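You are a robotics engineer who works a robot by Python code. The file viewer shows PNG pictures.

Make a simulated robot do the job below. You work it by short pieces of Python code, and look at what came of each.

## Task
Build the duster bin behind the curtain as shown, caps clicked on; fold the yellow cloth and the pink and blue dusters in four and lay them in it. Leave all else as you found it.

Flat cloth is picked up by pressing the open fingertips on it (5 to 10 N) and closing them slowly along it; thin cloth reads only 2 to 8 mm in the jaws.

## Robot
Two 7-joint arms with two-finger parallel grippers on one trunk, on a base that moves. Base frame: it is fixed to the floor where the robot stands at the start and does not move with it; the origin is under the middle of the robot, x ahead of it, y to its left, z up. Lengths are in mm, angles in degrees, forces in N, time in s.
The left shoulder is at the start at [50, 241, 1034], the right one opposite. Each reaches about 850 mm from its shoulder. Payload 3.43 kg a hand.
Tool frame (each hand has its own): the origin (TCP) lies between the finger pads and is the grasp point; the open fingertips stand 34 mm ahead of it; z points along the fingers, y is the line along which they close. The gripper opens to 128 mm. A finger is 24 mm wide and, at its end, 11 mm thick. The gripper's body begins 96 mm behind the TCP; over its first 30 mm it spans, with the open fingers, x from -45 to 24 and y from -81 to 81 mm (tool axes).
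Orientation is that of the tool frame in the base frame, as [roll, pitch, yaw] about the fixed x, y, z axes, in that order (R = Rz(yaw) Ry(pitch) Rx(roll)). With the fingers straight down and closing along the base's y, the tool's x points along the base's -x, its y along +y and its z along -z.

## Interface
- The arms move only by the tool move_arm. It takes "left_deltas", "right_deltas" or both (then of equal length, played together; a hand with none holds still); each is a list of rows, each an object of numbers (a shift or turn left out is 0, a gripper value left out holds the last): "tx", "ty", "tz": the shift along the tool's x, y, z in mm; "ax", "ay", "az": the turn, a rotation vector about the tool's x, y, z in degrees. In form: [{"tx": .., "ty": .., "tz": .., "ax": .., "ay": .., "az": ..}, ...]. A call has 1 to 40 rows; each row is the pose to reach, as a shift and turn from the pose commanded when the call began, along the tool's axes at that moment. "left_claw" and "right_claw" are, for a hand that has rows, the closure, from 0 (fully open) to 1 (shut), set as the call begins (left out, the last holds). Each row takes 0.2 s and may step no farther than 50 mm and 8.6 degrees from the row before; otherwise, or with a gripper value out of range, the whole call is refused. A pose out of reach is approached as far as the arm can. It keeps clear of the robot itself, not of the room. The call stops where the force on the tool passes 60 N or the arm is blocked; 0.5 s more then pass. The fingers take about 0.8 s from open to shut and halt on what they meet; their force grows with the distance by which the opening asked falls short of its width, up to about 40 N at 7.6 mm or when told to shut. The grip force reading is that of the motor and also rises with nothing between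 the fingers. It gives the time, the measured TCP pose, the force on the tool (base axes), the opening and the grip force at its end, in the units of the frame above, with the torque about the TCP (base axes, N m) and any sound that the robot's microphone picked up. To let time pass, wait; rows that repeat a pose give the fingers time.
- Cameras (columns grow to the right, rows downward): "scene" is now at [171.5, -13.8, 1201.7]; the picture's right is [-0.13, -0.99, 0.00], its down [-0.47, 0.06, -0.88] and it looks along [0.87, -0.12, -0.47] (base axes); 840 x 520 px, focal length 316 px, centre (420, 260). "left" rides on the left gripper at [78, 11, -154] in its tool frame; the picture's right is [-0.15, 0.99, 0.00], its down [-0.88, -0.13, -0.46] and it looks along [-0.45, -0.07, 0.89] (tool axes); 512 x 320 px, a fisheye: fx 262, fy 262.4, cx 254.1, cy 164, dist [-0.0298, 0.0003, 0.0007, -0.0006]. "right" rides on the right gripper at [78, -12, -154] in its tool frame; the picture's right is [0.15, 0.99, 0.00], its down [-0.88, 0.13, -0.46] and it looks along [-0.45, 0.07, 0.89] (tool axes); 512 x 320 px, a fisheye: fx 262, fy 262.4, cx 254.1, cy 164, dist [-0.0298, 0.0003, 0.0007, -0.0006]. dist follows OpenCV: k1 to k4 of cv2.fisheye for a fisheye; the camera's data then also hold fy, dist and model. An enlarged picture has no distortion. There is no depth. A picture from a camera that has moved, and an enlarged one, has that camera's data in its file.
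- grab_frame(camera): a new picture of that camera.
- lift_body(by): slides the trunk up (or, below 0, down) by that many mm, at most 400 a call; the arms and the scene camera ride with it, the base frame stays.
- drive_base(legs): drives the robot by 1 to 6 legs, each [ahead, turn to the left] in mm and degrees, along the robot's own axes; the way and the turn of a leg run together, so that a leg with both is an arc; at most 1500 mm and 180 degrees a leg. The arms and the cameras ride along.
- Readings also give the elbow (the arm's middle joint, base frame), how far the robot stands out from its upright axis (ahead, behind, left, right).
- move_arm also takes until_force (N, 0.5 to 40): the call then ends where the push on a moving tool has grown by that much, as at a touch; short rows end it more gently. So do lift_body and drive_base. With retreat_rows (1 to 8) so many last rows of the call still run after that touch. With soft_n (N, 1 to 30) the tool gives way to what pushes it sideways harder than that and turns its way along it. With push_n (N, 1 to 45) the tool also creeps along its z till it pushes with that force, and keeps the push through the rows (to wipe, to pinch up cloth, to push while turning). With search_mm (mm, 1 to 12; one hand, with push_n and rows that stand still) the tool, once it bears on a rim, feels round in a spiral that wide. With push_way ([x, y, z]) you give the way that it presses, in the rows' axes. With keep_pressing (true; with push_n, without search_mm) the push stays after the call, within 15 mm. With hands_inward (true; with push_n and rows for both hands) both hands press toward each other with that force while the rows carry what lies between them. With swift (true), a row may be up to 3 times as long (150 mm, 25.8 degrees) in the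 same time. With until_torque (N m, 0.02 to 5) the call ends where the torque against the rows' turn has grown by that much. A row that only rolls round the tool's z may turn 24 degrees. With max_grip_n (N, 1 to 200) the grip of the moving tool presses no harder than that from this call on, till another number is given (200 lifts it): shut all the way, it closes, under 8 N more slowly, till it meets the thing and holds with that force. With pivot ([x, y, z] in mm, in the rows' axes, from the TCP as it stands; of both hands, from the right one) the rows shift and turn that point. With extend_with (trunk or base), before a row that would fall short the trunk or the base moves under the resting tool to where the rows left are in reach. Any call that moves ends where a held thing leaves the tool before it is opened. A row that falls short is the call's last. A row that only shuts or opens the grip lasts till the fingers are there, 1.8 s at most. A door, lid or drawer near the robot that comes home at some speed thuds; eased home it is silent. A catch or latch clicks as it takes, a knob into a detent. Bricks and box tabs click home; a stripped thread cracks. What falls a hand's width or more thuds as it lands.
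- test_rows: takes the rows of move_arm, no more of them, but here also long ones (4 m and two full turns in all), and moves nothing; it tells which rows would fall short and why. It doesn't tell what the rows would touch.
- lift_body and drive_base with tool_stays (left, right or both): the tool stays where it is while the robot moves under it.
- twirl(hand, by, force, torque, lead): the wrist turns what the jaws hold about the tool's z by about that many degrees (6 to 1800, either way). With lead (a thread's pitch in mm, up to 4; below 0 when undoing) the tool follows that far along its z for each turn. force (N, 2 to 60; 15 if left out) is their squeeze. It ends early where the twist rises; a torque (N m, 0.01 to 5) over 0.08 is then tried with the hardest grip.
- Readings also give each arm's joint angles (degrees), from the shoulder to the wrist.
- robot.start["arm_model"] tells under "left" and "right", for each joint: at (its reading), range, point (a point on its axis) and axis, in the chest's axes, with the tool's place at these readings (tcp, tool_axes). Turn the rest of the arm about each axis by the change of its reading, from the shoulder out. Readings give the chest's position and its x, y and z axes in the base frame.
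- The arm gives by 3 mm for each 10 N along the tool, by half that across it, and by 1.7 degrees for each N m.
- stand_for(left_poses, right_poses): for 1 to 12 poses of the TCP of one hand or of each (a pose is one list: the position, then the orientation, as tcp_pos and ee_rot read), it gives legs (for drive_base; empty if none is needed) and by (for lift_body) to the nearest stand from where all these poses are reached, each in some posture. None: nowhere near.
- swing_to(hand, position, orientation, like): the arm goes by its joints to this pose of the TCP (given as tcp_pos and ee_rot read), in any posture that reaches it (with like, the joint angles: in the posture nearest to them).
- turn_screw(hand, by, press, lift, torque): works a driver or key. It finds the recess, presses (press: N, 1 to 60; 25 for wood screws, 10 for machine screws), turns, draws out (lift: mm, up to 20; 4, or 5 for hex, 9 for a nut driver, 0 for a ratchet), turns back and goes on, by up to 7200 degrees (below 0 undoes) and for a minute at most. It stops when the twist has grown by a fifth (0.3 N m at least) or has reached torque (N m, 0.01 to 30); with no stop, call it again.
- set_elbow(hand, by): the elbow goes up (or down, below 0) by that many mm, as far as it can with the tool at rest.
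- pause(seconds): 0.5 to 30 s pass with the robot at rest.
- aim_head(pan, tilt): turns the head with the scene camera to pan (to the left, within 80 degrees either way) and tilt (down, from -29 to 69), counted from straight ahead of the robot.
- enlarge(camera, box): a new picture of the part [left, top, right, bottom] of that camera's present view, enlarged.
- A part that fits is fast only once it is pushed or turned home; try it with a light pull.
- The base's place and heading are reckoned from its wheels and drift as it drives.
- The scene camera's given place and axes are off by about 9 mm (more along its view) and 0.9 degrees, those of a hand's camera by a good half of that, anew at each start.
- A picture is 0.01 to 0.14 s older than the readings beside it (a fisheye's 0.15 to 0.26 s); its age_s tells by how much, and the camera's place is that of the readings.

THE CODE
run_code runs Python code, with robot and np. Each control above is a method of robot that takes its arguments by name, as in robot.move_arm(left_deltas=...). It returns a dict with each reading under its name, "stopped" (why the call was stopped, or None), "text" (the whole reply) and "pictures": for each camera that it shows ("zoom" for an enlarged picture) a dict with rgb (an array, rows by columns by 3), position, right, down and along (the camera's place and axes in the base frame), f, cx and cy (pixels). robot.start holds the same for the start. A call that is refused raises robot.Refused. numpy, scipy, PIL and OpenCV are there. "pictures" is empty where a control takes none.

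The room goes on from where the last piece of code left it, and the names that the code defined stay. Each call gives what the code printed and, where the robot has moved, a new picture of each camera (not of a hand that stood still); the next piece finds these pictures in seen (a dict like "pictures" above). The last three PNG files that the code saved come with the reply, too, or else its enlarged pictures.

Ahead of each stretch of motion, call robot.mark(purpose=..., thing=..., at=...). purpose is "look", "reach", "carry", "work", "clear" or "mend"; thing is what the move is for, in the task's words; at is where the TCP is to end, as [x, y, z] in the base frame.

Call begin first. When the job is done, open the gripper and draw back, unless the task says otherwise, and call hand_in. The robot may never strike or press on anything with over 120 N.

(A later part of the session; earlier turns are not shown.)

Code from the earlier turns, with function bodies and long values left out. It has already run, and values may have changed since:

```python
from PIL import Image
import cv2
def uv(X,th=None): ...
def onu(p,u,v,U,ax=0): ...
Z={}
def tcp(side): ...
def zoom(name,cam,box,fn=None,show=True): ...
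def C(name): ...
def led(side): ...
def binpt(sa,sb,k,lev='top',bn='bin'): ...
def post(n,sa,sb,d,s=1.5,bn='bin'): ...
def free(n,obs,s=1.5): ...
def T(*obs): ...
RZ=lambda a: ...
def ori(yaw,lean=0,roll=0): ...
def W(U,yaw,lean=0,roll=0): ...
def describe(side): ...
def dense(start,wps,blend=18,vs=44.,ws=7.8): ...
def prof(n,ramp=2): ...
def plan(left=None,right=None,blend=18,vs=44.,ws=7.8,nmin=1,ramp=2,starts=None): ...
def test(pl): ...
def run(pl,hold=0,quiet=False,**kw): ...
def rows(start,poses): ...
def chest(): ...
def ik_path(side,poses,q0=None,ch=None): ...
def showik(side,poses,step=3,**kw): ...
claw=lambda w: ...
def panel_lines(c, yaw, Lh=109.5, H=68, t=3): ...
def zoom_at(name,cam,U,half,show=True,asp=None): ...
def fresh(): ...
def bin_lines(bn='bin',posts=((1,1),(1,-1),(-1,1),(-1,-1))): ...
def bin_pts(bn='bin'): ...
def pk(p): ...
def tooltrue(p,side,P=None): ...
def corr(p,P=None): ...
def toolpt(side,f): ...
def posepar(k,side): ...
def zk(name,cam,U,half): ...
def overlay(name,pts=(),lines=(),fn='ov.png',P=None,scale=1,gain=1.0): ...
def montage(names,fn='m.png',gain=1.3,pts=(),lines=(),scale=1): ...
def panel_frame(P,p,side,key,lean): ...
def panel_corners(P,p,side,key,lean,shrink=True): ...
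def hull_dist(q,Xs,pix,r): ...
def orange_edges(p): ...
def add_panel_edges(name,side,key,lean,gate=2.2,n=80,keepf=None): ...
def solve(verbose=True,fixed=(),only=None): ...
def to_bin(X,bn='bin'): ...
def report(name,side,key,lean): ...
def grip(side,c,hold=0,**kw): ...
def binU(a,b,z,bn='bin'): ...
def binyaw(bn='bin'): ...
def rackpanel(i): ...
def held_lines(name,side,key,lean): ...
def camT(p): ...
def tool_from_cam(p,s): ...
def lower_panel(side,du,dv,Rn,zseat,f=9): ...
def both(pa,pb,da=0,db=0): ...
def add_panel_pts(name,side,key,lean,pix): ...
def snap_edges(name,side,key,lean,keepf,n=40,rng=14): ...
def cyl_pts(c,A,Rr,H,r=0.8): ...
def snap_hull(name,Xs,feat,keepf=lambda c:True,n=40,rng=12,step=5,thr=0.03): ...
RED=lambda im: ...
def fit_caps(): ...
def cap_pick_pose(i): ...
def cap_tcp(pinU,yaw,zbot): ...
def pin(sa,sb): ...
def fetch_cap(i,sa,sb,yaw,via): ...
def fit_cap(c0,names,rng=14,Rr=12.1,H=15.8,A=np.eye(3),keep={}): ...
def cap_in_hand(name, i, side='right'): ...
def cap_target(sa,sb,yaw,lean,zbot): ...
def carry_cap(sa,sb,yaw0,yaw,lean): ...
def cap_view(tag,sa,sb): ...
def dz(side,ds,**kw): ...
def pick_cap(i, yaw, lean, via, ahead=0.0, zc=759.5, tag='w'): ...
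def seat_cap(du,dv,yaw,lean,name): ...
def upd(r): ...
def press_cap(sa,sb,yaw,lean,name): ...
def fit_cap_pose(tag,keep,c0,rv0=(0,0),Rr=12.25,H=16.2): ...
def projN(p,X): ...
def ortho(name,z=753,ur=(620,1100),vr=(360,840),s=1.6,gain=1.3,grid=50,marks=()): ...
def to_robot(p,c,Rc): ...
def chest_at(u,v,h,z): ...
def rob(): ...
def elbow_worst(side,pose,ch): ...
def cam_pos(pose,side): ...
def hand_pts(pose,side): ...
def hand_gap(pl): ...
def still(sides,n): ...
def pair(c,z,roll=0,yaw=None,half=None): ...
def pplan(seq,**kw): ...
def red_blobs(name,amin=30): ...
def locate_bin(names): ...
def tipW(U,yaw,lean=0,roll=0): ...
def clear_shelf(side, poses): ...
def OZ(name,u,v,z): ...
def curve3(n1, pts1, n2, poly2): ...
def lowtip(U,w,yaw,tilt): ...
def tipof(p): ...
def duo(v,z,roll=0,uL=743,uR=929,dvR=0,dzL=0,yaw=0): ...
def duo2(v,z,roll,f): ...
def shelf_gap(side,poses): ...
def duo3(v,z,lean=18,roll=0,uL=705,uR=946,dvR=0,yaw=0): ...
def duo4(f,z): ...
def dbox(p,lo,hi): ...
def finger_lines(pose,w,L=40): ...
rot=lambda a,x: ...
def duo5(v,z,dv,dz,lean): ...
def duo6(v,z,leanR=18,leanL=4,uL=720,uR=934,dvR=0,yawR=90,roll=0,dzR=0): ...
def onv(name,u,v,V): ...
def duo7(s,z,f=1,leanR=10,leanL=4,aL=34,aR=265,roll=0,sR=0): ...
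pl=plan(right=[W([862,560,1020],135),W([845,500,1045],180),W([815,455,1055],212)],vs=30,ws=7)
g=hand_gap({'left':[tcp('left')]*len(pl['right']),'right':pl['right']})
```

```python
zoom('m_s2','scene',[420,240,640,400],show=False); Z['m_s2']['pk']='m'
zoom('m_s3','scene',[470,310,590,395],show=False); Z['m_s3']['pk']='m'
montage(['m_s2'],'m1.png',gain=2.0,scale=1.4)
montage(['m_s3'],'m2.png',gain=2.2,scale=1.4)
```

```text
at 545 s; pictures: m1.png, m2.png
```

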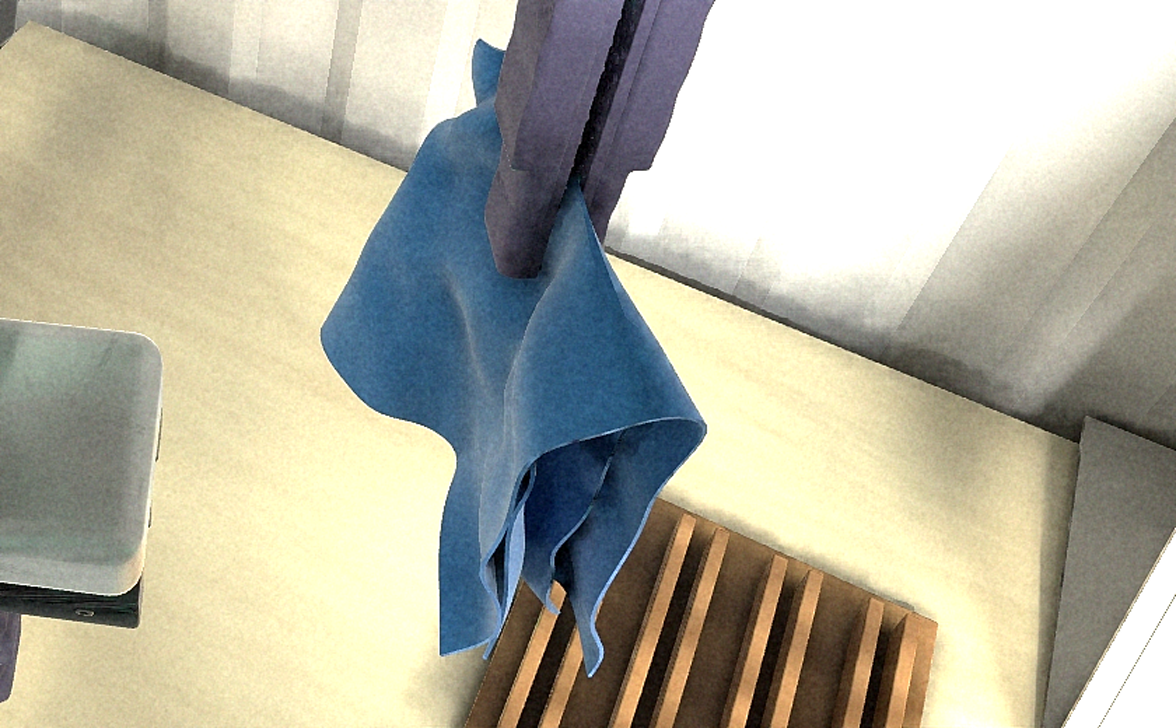

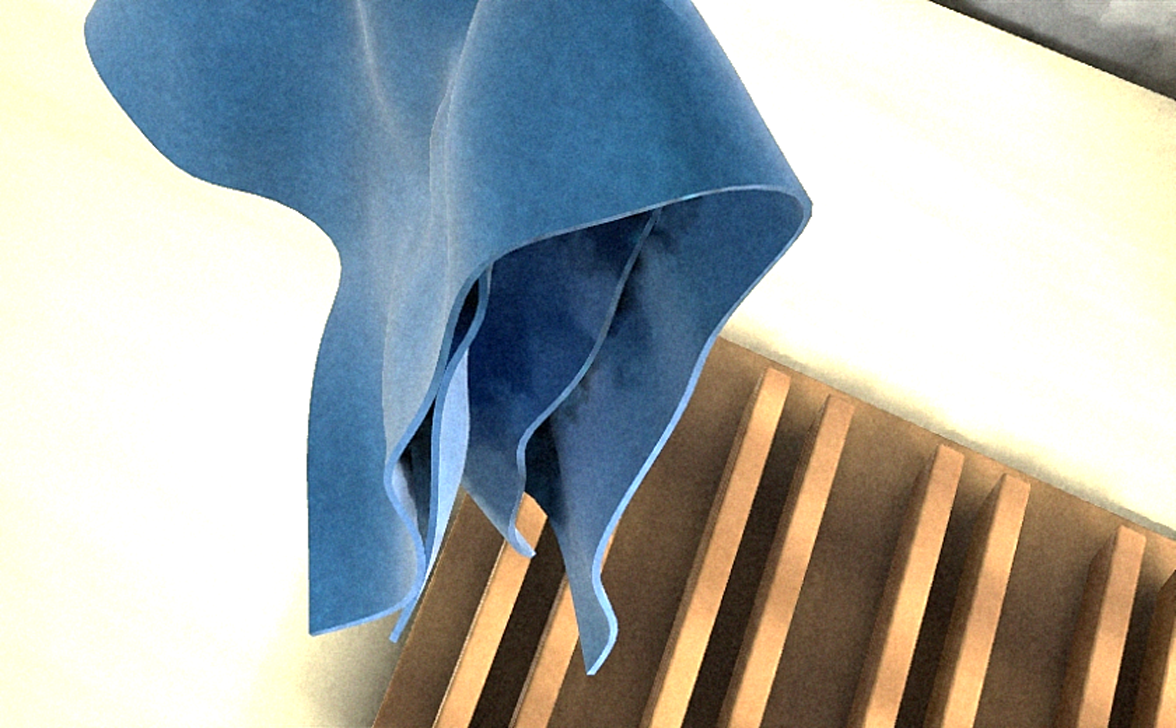

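```python
print(rob())
r=upd(robot.drive_base(legs=[[0,-54]])); print(r['stopped'], rob())
r=upd(robot.aim_head(pan=-40,tilt=46))
print(describe('left')); print(describe('right'))
fresh()
zk('n_s','scene',[771,-35,810],150)
montage(['n_s'],'m1.png',gain=1.5)
```

```text
(np.float64(419.98435239722534), np.float64(313.15514324609643), np.float64(54.67))
None (np.float64(422.20818395556313), np.float64(310.0335133512913), np.float64(-1.1300000000000026))
left uv=[757.  259.2 959.4] yaw=-30.8 lean=10.1 roll=-0.0 F=[-0.4  1.6 -1.1] M=[-0.46, -0.16, 0.01] w=25.7 g=0.0 elbow=[ 721.3  520.1 1373. ] q=[128.9, -1.9, -120.5, 113.6, -70.6, 47.0, 71.4]
right uv=[ 761.5   65.6 1054.6] yaw=156.4 lean=0.2 roll=0.0 F=[ 1.  -1.   1.1] M=[0.1, 0.07, -0.06] w=3.3 g=38.9 elbow=[ 611.8 -192.6 1261. ] q=[117.4, 60.7, -99.2, 125.5, -70.4, 94.4, -93.0]
at 550 s; pictures: scene, right, left, m1.png
```

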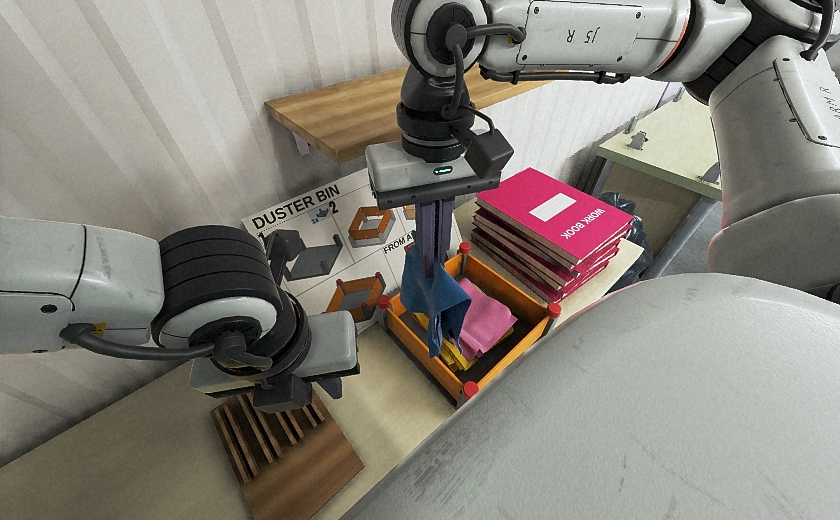

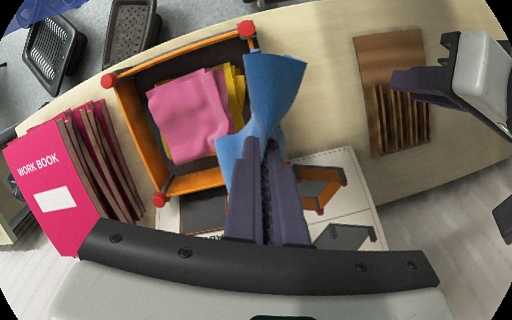

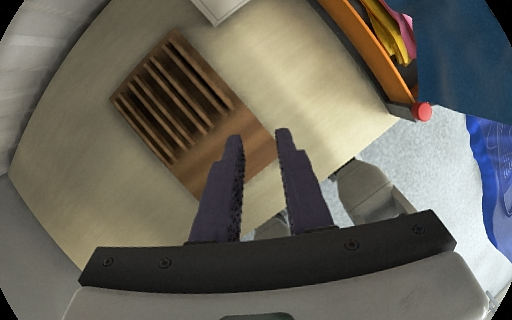

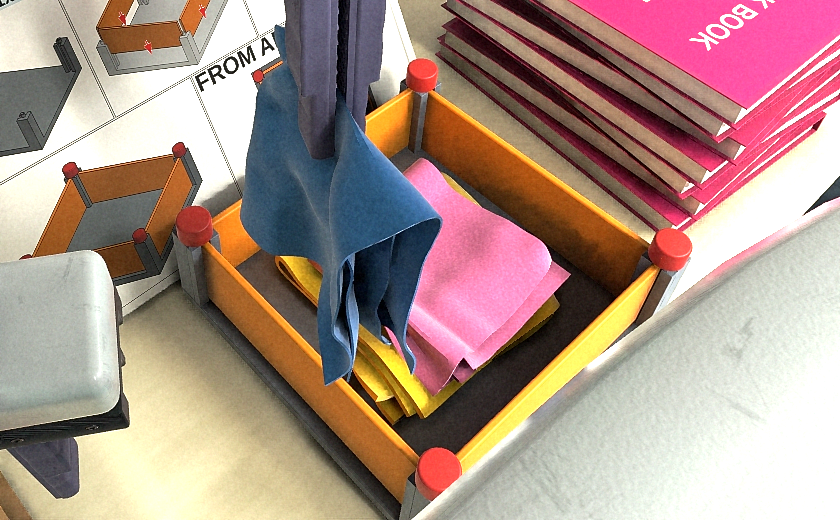

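```python
zoom('n_r','right',[80,10,320,230],show=False); Z['n_r']['pk']='n'
got=locate_bin(['cur_right','n_r','n_s','cur_left'])
print({k:pin(*k) for k in [(1,1),(1,-1),(-1,1),(-1,-1)]})
Image.fromarray(np.hstack([ortho(n,z=800,ur=(630,910),vr=(-180,130),s=2.2,gain=1.4) for n in('n_r','n_s')])).save('m2.png')
montage(['n_r'],'m1.png',gain=1.4,scale=1.6)
for p in [(327,385),(412,373),(388,343),(243,225),(440,218),(283,27)]:
    print(p,[onu(C('n_s'),*p,U).round() for U in (690,700,715,800,830)])
```

```text
cur_right (-1, 1) [654.4  78.4] [-2.3 -1.6] 232
cur_right (-1, -1) [ 655.  -150.3] [-2.1  0.1] 191
cur_right (1, -1) [ 883.4 -150.9] [-4.2 -0.8] 161
n_r (-1, 1) [653.8  78.5] [-2.9 -1.5] 869
n_r (-1, -1) [ 654.5 -151.3] [-2.5 -0.9] 956
n_r (1, -1) [ 883.9 -150.5] [-3.6 -0.5] 502
n_s (1, -1) [ 884.1 -149.7] [-3.5  0.4] 881
n_s (1, 1) [883.6  79.8] [-3.5 -0.6] 1195
n_s (-1, -1) [ 655.3 -151.6] [-1.8 -1.2] 1487
n_s (-1, 1) [655.8  78.2] [-0.9 -1.8] 1629
cur_left (-1, 1) [657.9  81.1] [1.2 1.1] 238
{(1, 1): array([887.2,  80.3, 838.3]), (1, -1): array([ 887.5, -150.1,  838.3]), (-1, 1): array([656.7,  80. , 838.3]), (-1, -1): array([ 657.1, -150.4,  838.3])}
(327, 385) [array([690., 133., 961.]), array([700., 123., 934.]), array([715., 109., 894.]), array([800.,  28., 664.]), array([830.,  -1., 582.])]
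(412, 373) [array([690.,  69., 893.]), array([700.,  55., 861.]), array([715.,  34., 813.]), array([800., -86., 541.]), array([ 830., -128.,  446.])]
(388, 343) [array([690.,  93., 953.]), array([700.,  81., 925.]), array([715.,  62., 883.]), array([800., -44., 648.]), array([830., -81., 565.])]
(243, 225) [array([ 690.,  171., 1115.]), array([ 700.,  164., 1099.]), array([ 715.,  154., 1075.]), array([800.,  96., 939.]), array([830.,  76., 891.])]
(440, 218) [array([ 690.,   68., 1030.]), array([ 700.,   54., 1008.]), array([715.,  33., 974.]), array([800., -88., 786.]), array([ 830., -131.,  720.])]
(283, 27) [array([ 690.,  153., 1185.]), array([ 700.,  144., 1175.]), array([ 715.,  132., 1158.]), array([ 800.,   63., 1065.]), array([ 830.,   39., 1032.])]
at 550 s; pictures: m2.png, m1.png
```

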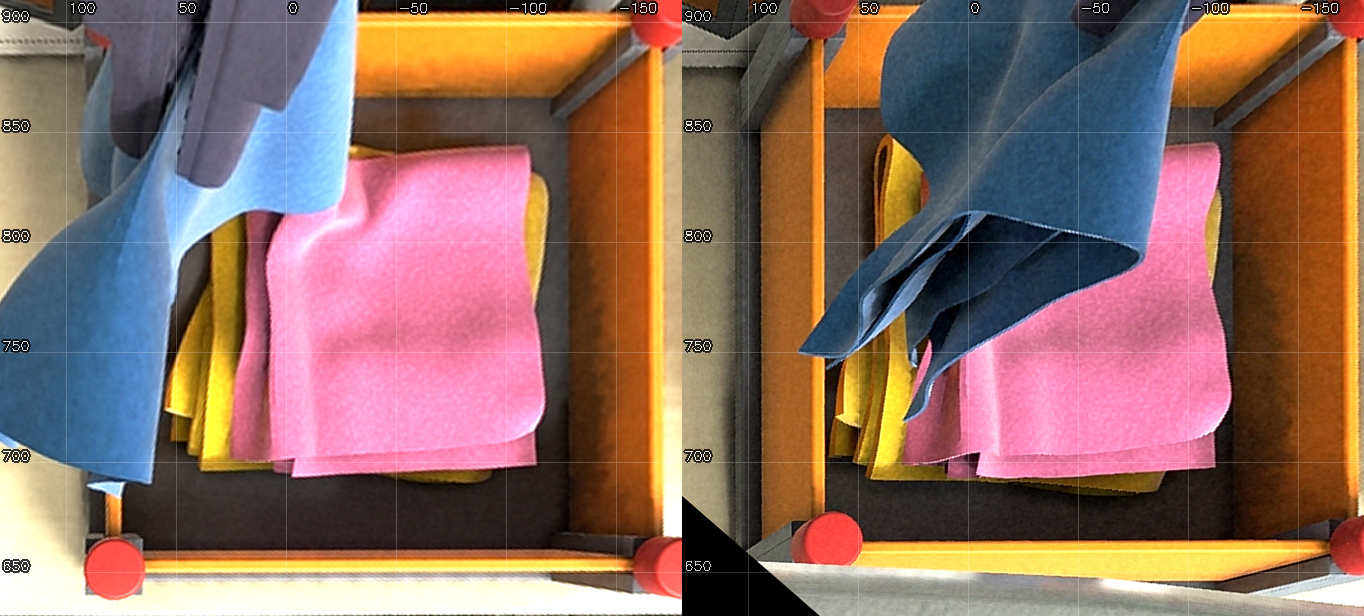

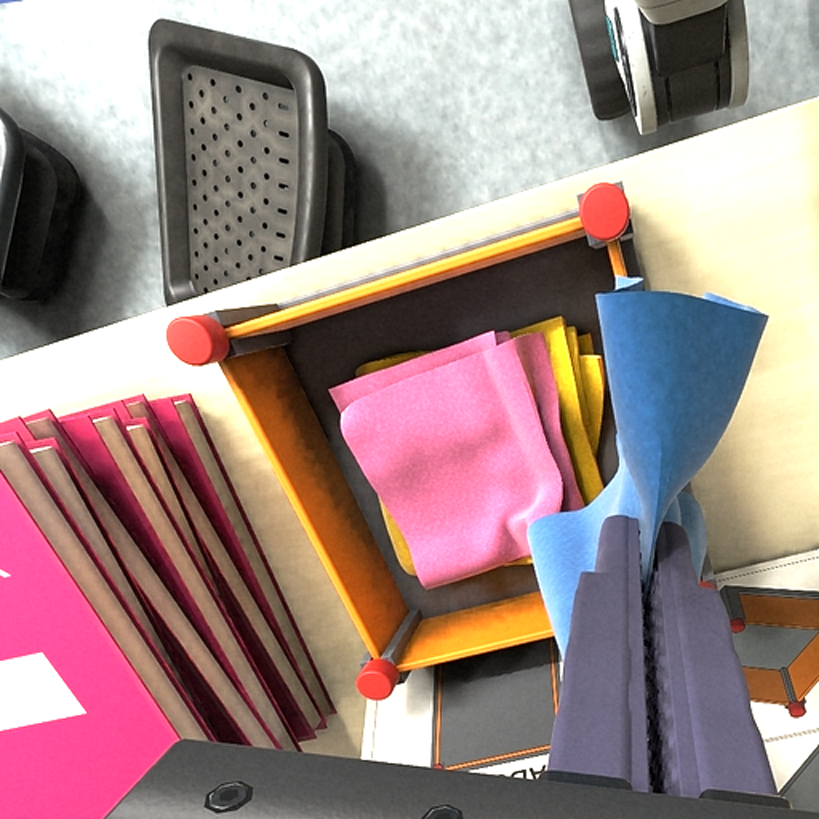

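```python
wp=[tipW([770,128,985],175,0,-16),tipW([774,138,892],180,0,-27),tipW([774,85,877],180,0,-28),tipW([774,28,853],180,0,-26),tipW([774,-12,836],180,0,-23)]
pl=plan(right=wp,vs=20,ws=6)
test(pl); print(hand_gap({'left':[tcp('left')]*len(pl['right']),'right':pl['right']})); print(shelf_gap('right',pl['right']))
```

```text
18 rows: every row is in reach
[59, 54, 47, 40, 36, 38, 46, 48, 55, 72, 91, 109, 127, 145, 162, 179, 190, 195]
(52, array([ 514., -236., 1179.]))
at 550 s; pictures: scene
```

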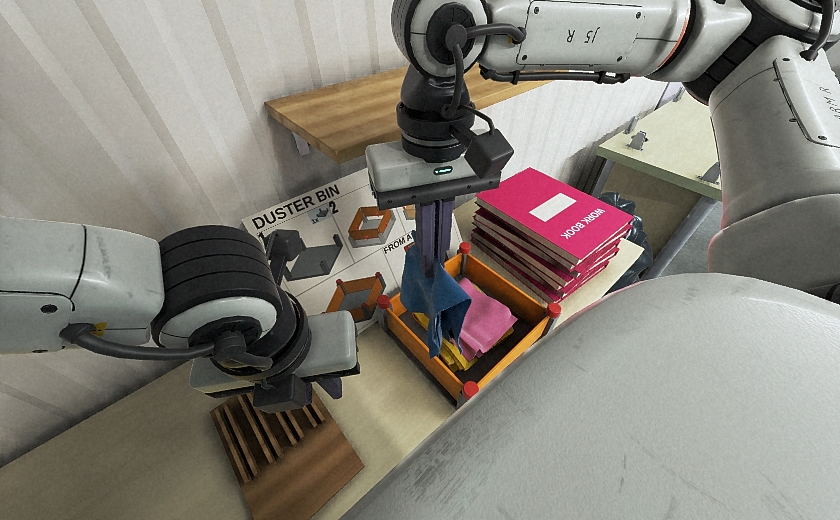

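```python
robot.mark(purpose='carry',thing='blue duster',at=tipW([774,-62,822],180,0,-18)[0].round().tolist())
r=run(pl,hold=1)
fresh()
zk('o_s','scene',[771,-10,820],110); zk('o_l','left',[771,30,820],80); zk('o_r','right',[771,20,820],130)
montage(['o_s'],'m1.png',gain=1.6,scale=1.3)
montage(['o_l','o_r'],'m2.png',gain=1.6,scale=1.4)
```

```text
t 553.8 n 19 stopped: None ["right joints allow a turn about the tool's z of: [330.0, -10.0]", 'stops so far: 1']
   right uv=[773.9 -25.8 866.9] yaw=179.9 lean=0.0 roll=-22.8 F=[1.3 0.9 1.2] M=[-0.29, 0.21, 0.24] w=3.3 g=38.8 elbow=[ 513.5 -235.7 1177. ] q=[85.8, 83.5, -104.8, 111.9, -75.3, 63.1, -159.9]
at 554 s; pictures: scene, right, m1.png, m2.png
```

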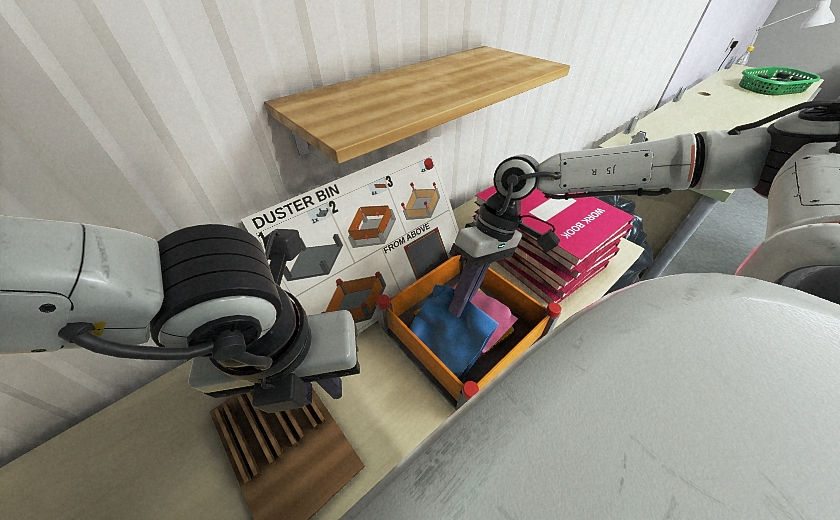

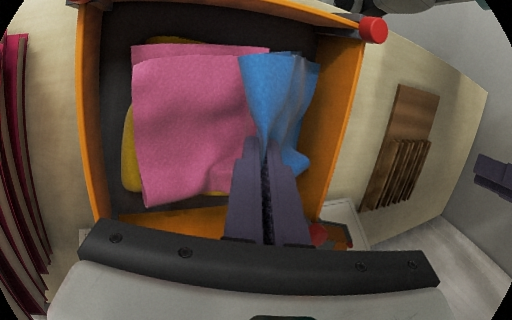

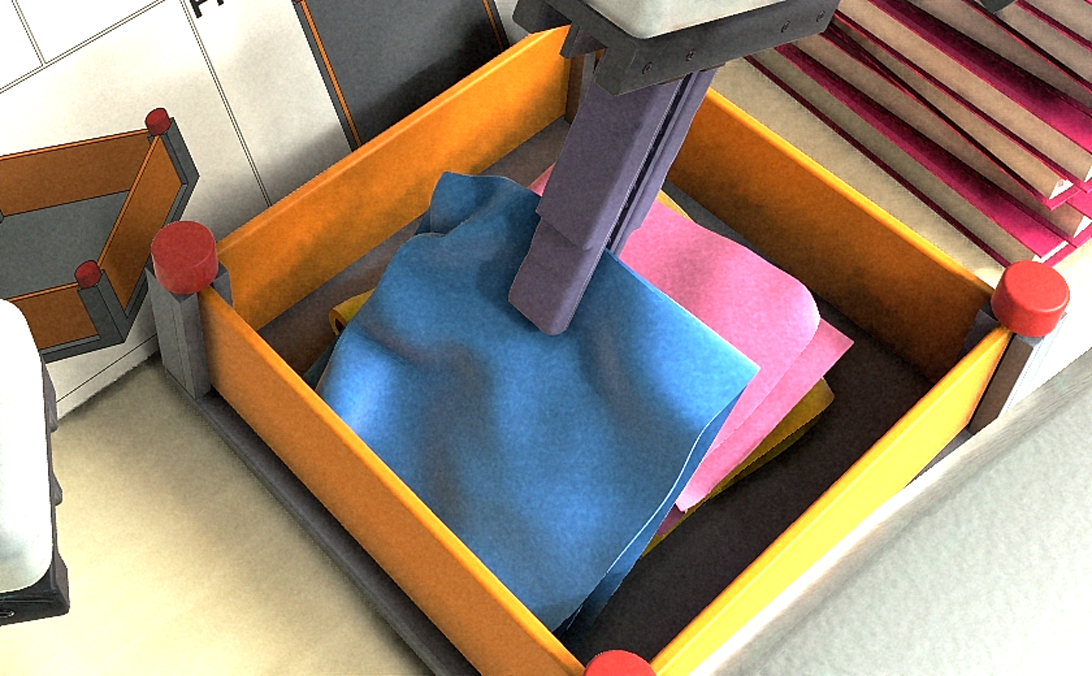

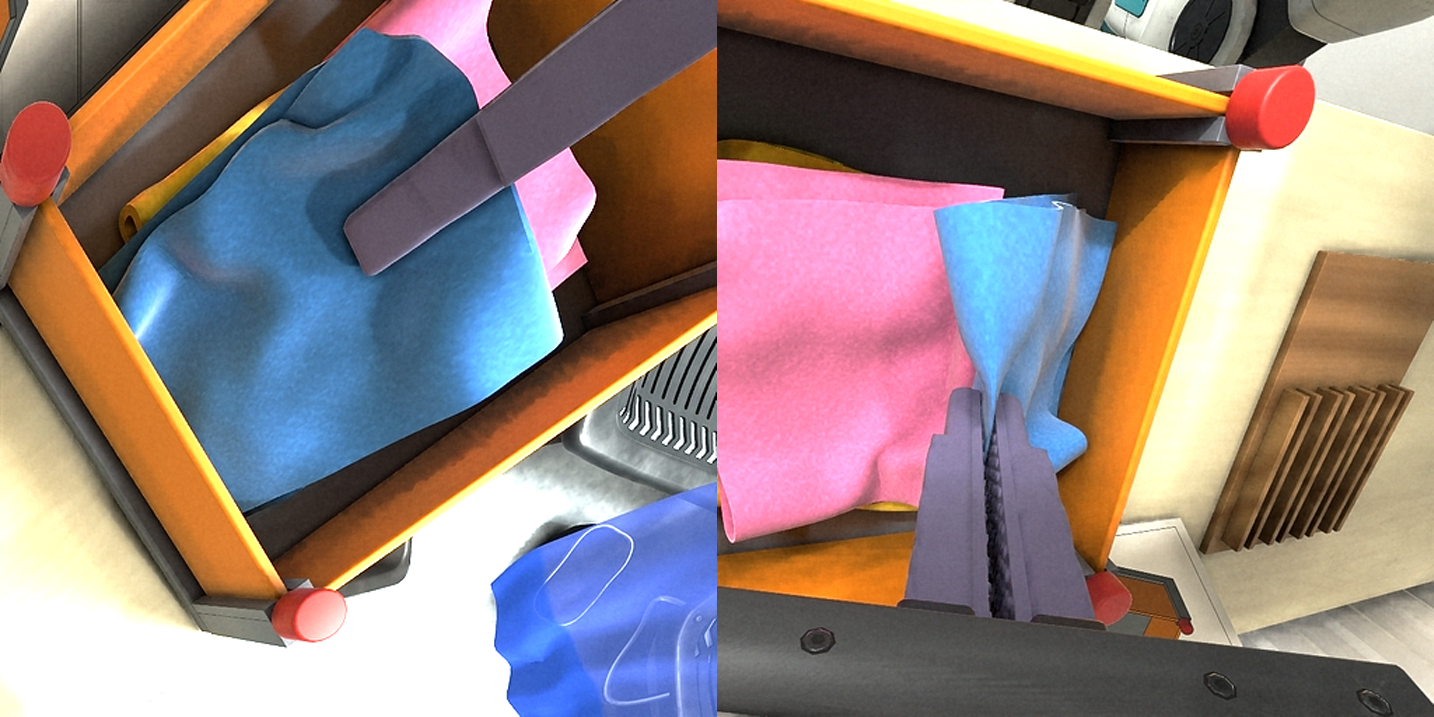

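```python
print(describe('right'))
wp=[tipW([774,-45,831],180,0,-24),tipW([774,-68,819],180,0,-24)]
pl=plan(right=wp,vs=12,ws=4)
t_=test(pl)
A,ra=hand_pts(pl['right'][-1],'right'); print(np.round([uv(a) for a in A]).min(0), np.round([uv(a) for a in A]).max(0))
print([ (np.round(uv(a)).tolist(),float(b)) for a,b in zip(A,ra) if uv(a)[1]<-170][:12])
```

```text
right uv=[773.9 -25.8 866.9] yaw=179.9 lean=0.0 roll=-22.8 F=[1.3 0.9 1.2] M=[-0.29, 0.21, 0.24] w=3.3 g=38.8 elbow=[ 513.5 -235.7 1177. ] q=[85.8, 83.5, -104.8, 111.9, -75.3, 63.1, -159.9]
7 rows: every row is in reach
[ 696. -178.  850.] [ 804.  -76. 1066.]
[([774.0, -177.0, 928.0], 32.0), ([774.0, -178.0, 1066.0], 62.0)]
at 554 s; pictures: scene
```

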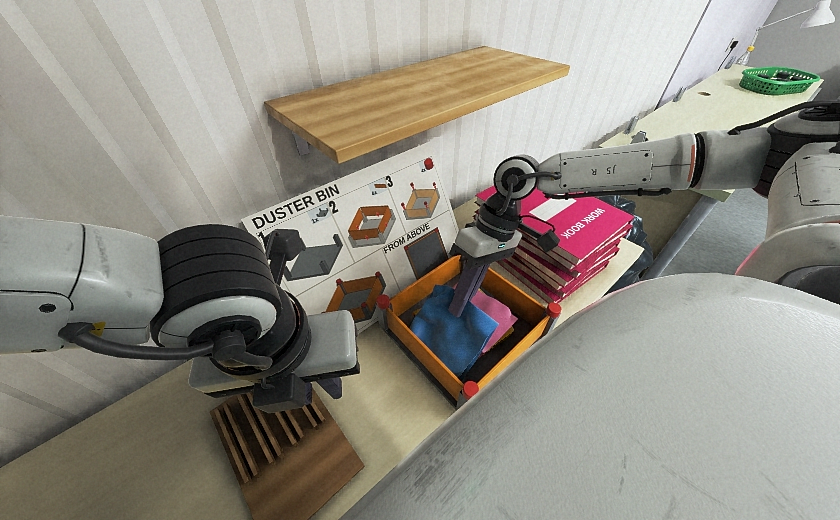

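```python
robot.mark(purpose='carry',thing='blue duster',at=wp[-1][0].round().tolist())
r=run(pl,hold=1)
fresh()
zk('p_s','scene',[771,-30,815],100); zk('p_l','left',[771,0,815],70); zk('p_r','right',[771,-30,815],140)
montage(['p_s'],'m1.png',gain=1.4,scale=1.3)
montage(['p_l','p_r'],'m2.png',gain=1.3,scale=1.4)
```

```text
t 557.2 n 8 stopped: None ["right joints allow a turn about the tool's z of: [340.0, 0.0]", 'stops so far: 1']
   right uv=[774.4 -81.3 850.6] yaw=-179.9 lean=0.0 roll=-24.0 F=[-2.1  1.2  2.2] M=[-0.35, -0.45, -0.16] w=3.3 g=38.9 elbow=[ 493.9 -237.1 1156. ] q=[33.0, 84.8, -51.4, 102.3, -73.6, 68.2, -172.4]
at 557 s; pictures: scene, right, m1.png, m2.png
```

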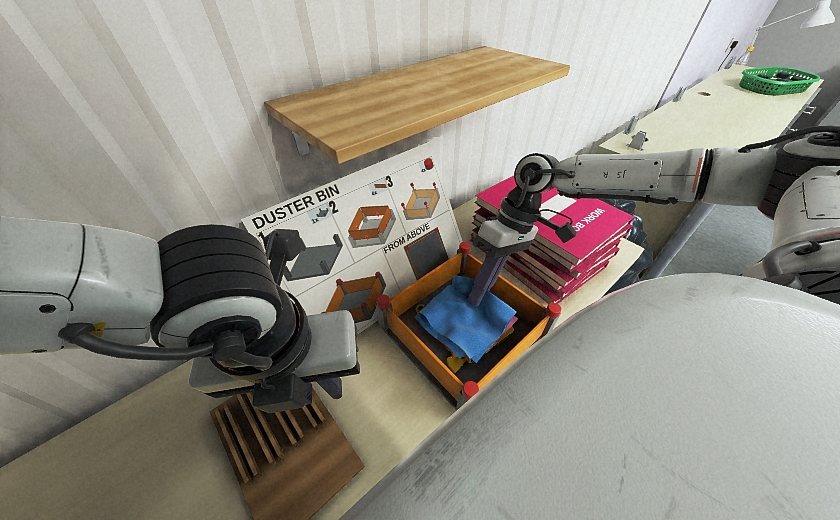

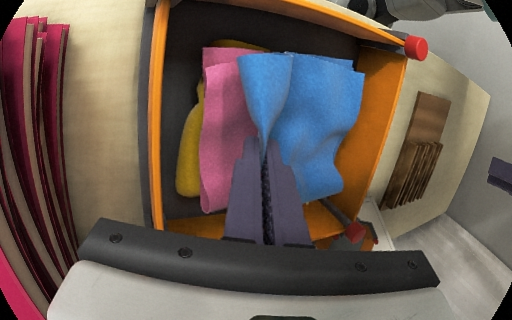

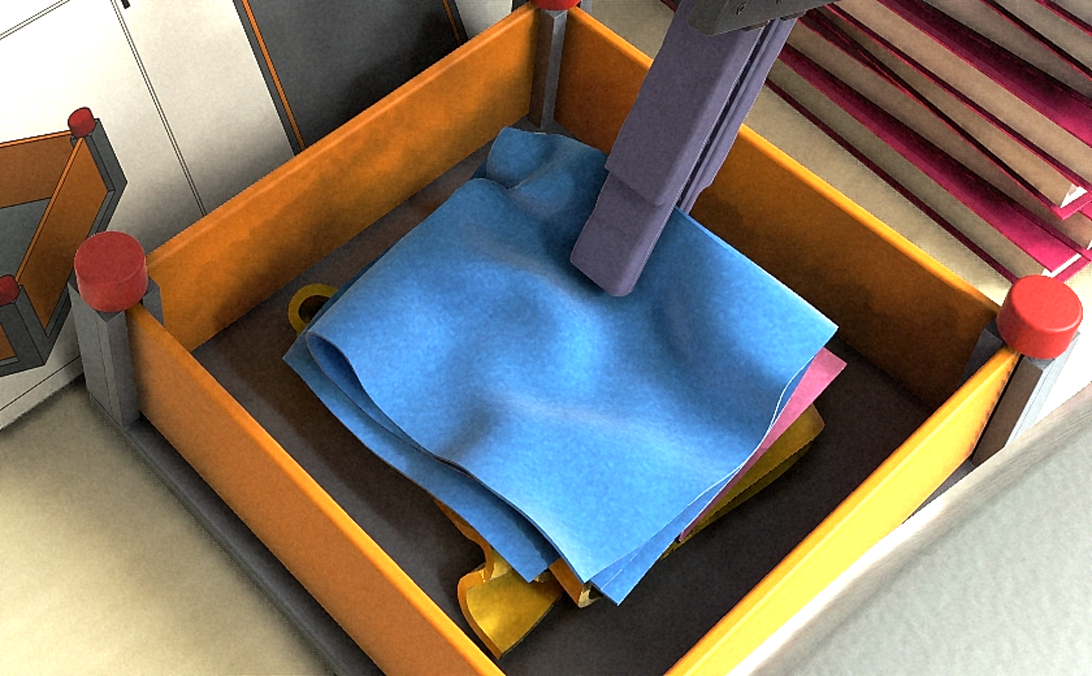

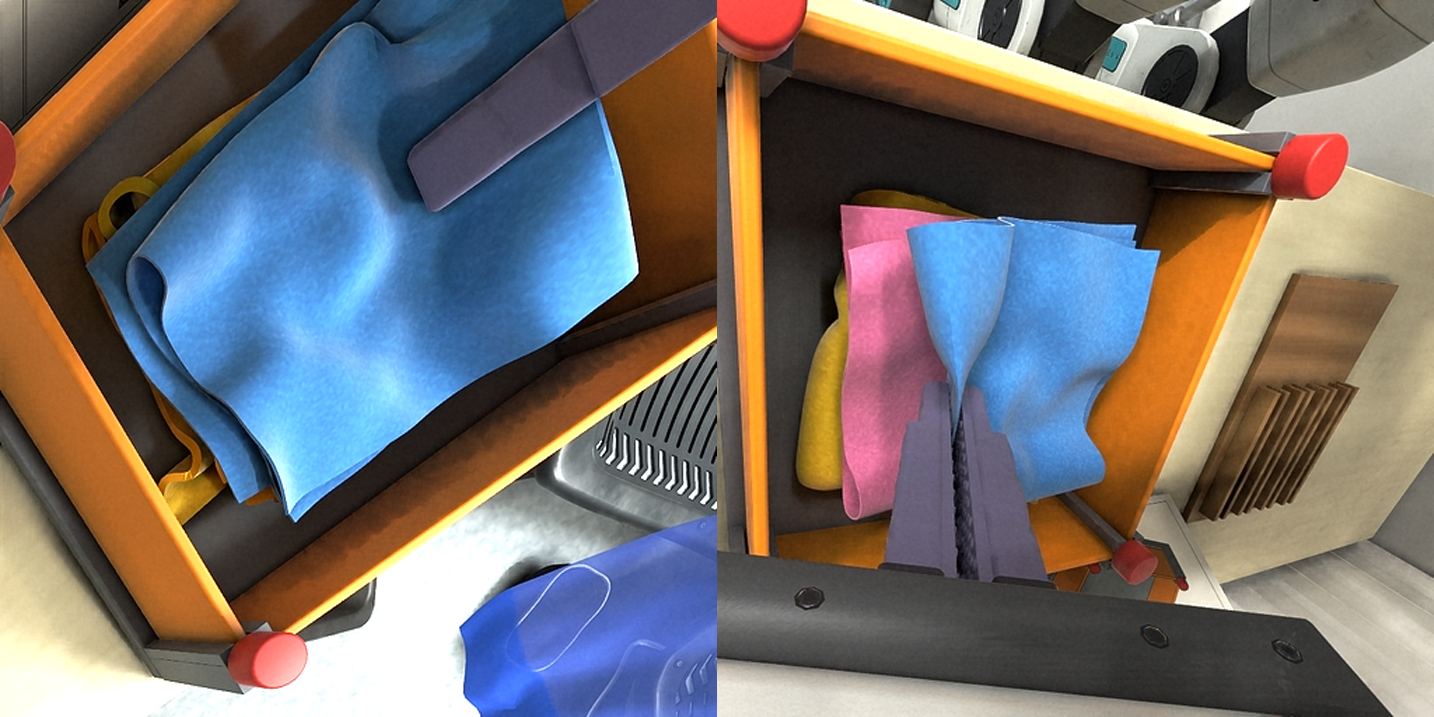

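```python
end=W([745,-30,985],160,0,0)
robot.mark(purpose='clear',thing='blue duster',at=end[0].round().tolist())
wp=[tipW([774,-84,826],178,0,-20),tipW([774,-94,848],175,0,-14),tipW([768,-80,895],168,0,-6),end]
pl=plan(right=wp,vs=18,ws=5,blend=8)
t_=test(pl)
print(hand_gap({'left':[tcp('left')]*len(pl['right']),'right':pl['right']}))
worst=[]
for p in pl['right']:
    A,ra=hand_pts(p,'right'); U=np.array([uv(a) for a in A])
    d=np.hypot(np.maximum(U[:,1]+237,0),np.maximum(U[:,2]-905,0))-ra; worst.append(round(d.min()))
print(worst)
assert 'every row is in reach' in t_['text'] and min(worst)>20
r=run(still(['right'],4),right_claw=claw(36))
r=run(pl,hold=1)
fresh()
zk('q_s','scene',[771,-35,815],95); zk('q_l','left',[771,-10,815],70); zk('q_r','right',[771,-35,810],110)
montage(['q_s'],'m1.png',gain=1.3,scale=1.3)
montage(['q_l','q_r'],'m2.png',gain=1.2,scale=1.4)
```

```text
12 rows: every row is in reach
[255, 256, 249, 237, 224, 211, 197, 183, 170, 157, 149, 145]
[32, 35, 50, 72, 94, 113, 125, 139, 153, 167, 177, 182]
t 558.7 n 4 stopped: None ['left_mean force: [-1.81, -0.44, -1.76]', 'right_mean force: [-1.33, 1.85, 2.1]', "right joints allow a turn about the tool's z of: [340.0, 0.0]", 'stops so far: 1']
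   right uv=[774.3 -81.3 850.5] yaw=-179.9 lean=0.0 roll=-24.0 F=[-2.1  1.   2.3] M=[-0.33, -0.46, -0.14] w=36.3 g=0.0 elbow=[ 493.9 -237.1 1156. ] q=[33.1, 84.8, -51.5, 102.4, -73.6, 68.1, -172.4]
t 561.4 n 13 stopped: None ["right joints allow a turn about the tool's z of: [280.0, -60.0]", 'stops so far: 1']
   right uv=[745.1 -30.3 985.6] yaw=160.1 lean=0.1 roll=-0.1 F=[ 1.9 -0.9 -0.5] M=[0.18, 0.17, -0.02] w=36.3 g=0.0 elbow=[ 533.1 -229.8 1146. ] q=[51.0, 77.0, -39.6, 128.8, -88.7, 104.4, -112.9]
at 561 s; pictures: scene, right, m1.png, m2.png
```

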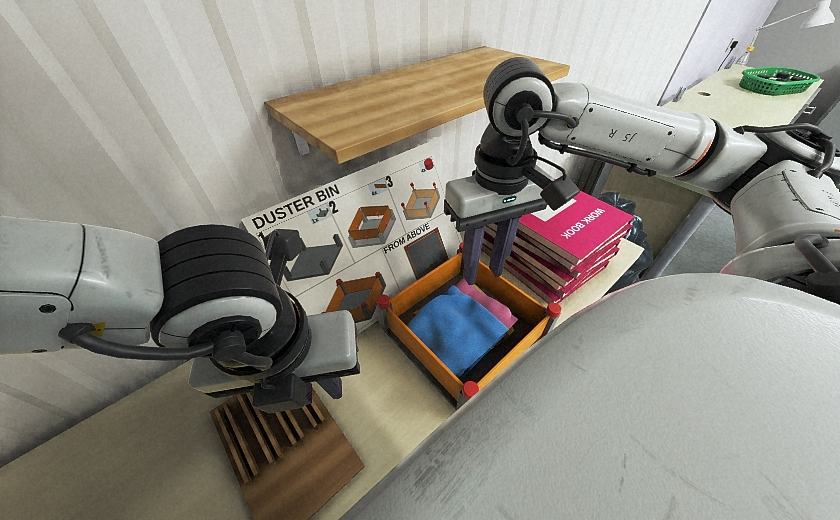

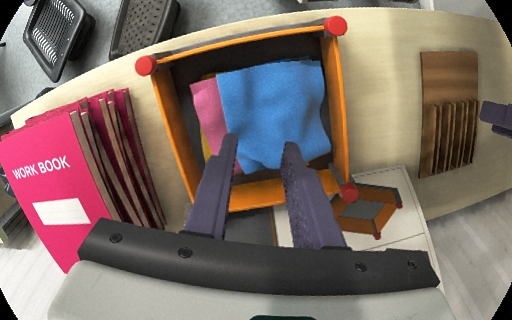

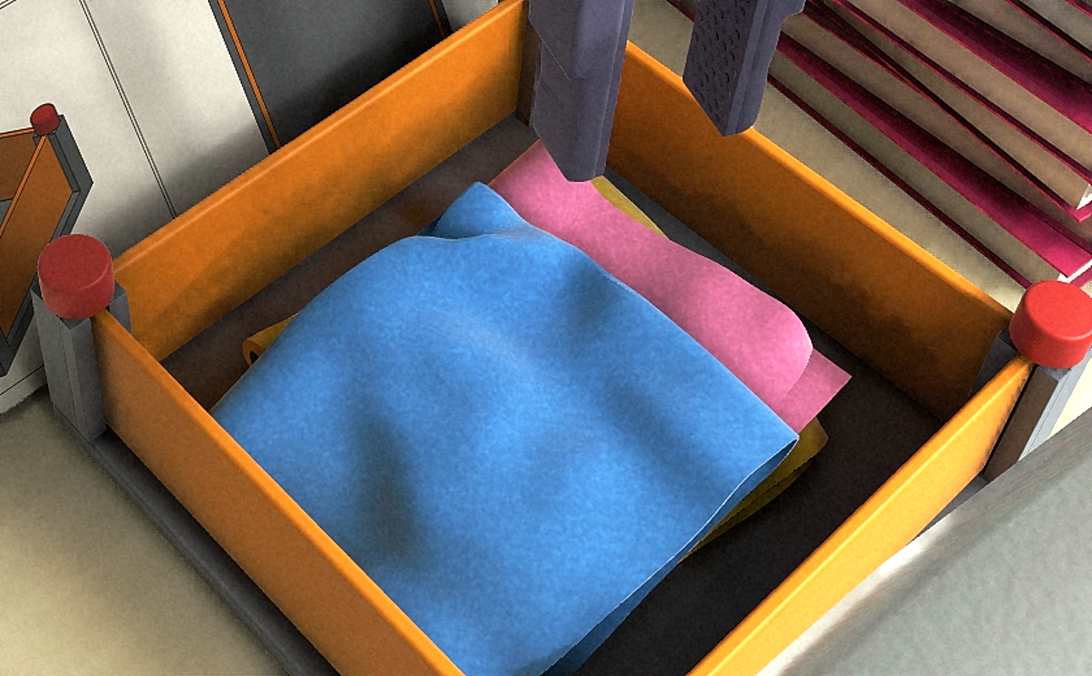

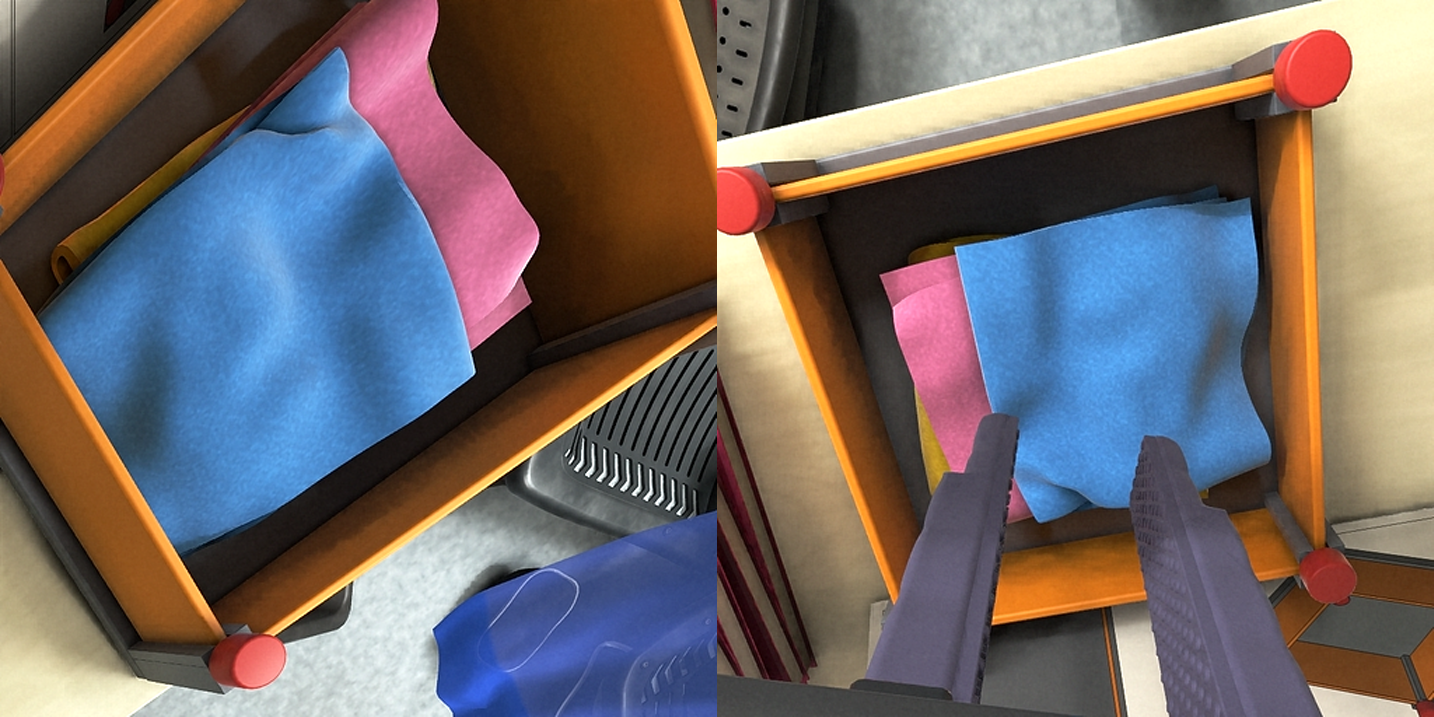

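```python
s=1.3; k=1.4
def S(u,v): return ('q_s',u/s,v/s)
def Lc(u,v): return ('q_l',u/k,v/k)
def Rc(u,v): return ('q_r',(u-717)/k,v/k)
print('near spine corner',T(S(797,437),Lc(475,374),Rc(955,247)))
print('far spine corner',T(S(478,182),Lc(339,47),Rc(1038,522)))
print('pink lower corner',T(S(851,377),Lc(531,303),Rc(879,274)))
for z in (800,810,820):
    pass
Image.fromarray(np.hstack([ortho(n,z=812,ur=(640,900),vr=(-170,100),s=2.0,gain=1.2) for n in('q_r','q_s','q_l')])).save('m2.png')
# height by stereo correlation between the two hand cameras and the scene camera
def gray(n,z,ur,vr,s_=2.0):
    im=ortho(n,z=z,ur=ur,vr=vr,s=s_,gain=1.0,grid=0).astype(np.float32); g=im.mean(2)
    return cv2.GaussianBlur(g,(0,0),1.5)-cv2.GaussianBlur(g,(0,0),14)
zs=np.arange(780,850,2.)
for (uc,vc) in [(720,-50),(760,-50),(810,-50),(720,-10),(770,-10),(815,-10),(740,25),(800,25)]:
    out=[]
    for a,b in(('q_s','q_l'),('q_r','q_l'),('q_r','q_s')):
        sc=[]
        for z in zs:
            A=gray(a,z,(uc-25,uc+25),(vc-25,vc+25)); B=gray(b,z,(uc-25,uc+25),(vc-25,vc+25))
            sc.append(np.corrcoef(A.ravel(),B.ravel())[0,1])
        i=int(np.nanargmax(sc)); out.append((zs[i],round(sc[i],2)))
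    print(uc,vc,out)
zoom('q_r2','right',[190,40,350,200],show=False); Z['q_r2']['pk']='q'
montage(['q_r2'],'m1.png',gain=1.3,scale=1.8)
```

```text
near spine corner (array([691.6, -73.6, 808.2]), [0.8, 0.0, 0.8])
far spine corner (array([834.6, -65.3, 819.1]), [0.4, 0.5, 0.5])
pink lower corner (array([ 698. , -115.9,  794.4]), [0.8, 0.5, 1.2])
720 -50 [(np.float64(808.0), np.float64(0.89)), (np.float64(808.0), np.float64(0.76)), (np.float64(810.0), np.float64(0.86))]
760 -50 [(np.float64(812.0), np.float64(0.9)), (np.float64(806.0), np.float64(0.72)), (np.float64(804.0), np.float64(0.83))]
810 -50 [(np.float64(814.0), np.float64(0.75)), (np.float64(816.0), np.float64(0.58)), (np.float64(818.0), np.float64(0.68))]
720 -10 [(np.float64(802.0), np.float64(0.93)), (np.float64(804.0), np.float64(0.85)), (np.float64(804.0), np.float64(0.92))]
770 -10 [(np.float64(806.0), np.float64(0.91)), (np.float64(808.0), np.float64(0.72)), (np.float64(808.0), np.float64(0.78))]
815 -10 [(np.float64(818.0), np.float64(0.91)), (np.float64(818.0), np.float64(0.35)), (np.float64(814.0), np.float64(0.42))]
740 25 [(np.float64(802.0), np.float64(0.86)), (np.float64(802.0), np.float64(0.67)), (np.float64(802.0), np.float64(0.75))]
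800 25 [(np.float64(804.0), np.float64(0.86)), (np.float64(802.0), np.float64(0.54)), (np.float64(800.0), np.float64(0.57))]
at 561 s; pictures: m2.png, m1.png
```

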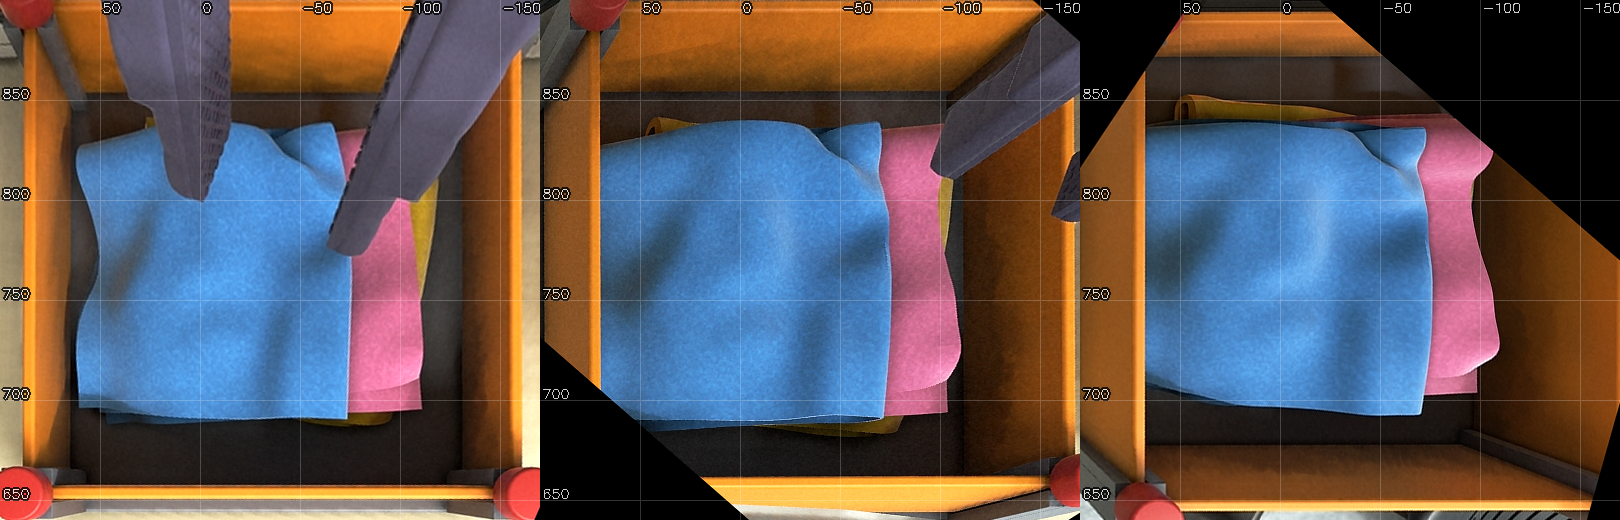

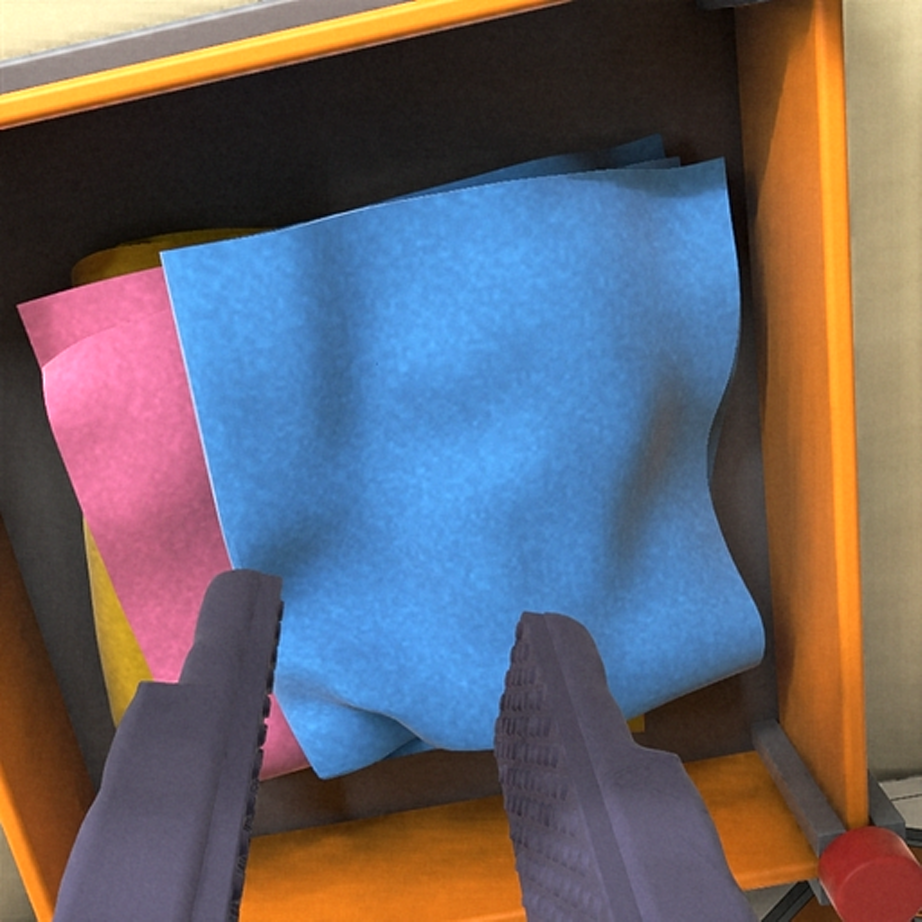

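```python
Image.fromarray(np.array(robot.start['pictures']['scene']['rgb'],np.uint8)).save('m1.png')
zoom('r_sheet','scene',[235,130,475,330],show=False); Z['r_sheet']['pk']='q'
montage(['r_sheet'],'m2.png',gain=1.1,scale=1.3)
print([k for k in Z.keys()][:60])
print(rob(), uv(robot.start['pictures']['scene']['position']))
```

```text
['A_scene', 'A_left', 'A_right', 'sheet', 'a_s1', 'a_r1', 'a_sFL', 'a_sFR', 'a_sB', 'a_rFR', 'a_rFL', 'a_rBR', 'a_rF1', 'a_rF2', 'a_sRF', 'a_lF1', 'a_lF2', 'a_sLF', 'a_lT', 'a_sT', 'a_rT', 'a_lB1', 'a_lB2', 'a_sRS', 'a_rS', 'a_lS', 'a_sLS', 'a_sSh', 'a_lSh', 'a_lP3', 'S0_scene', 'S0_right', 'S0_left', 'B_scene', 'B_left', 'B_right', 'cur_scene', 'cur_left', 'cur_right', 'b_l1', 'b_lBL', 'b_rFR', 'b_rBL', 'b_rFL', 'c_s1', 'c_l1', 'c_r1', 'd_s1', 'e_s1', 'e_l1', 'e_r1', 'e_r2', 'e_l2', 'f_s1', 'g_r1', 'g_r2', 'h_s1', 'h_s2', 'h_r1', 'i_s1']
(np.float64(422.20818395556313), np.float64(310.0335133512913), np.float64(-1.1300000000000026)) [ 157.9   68.2 1201.7]
at 561 s; pictures: m1.png, m2.png
```

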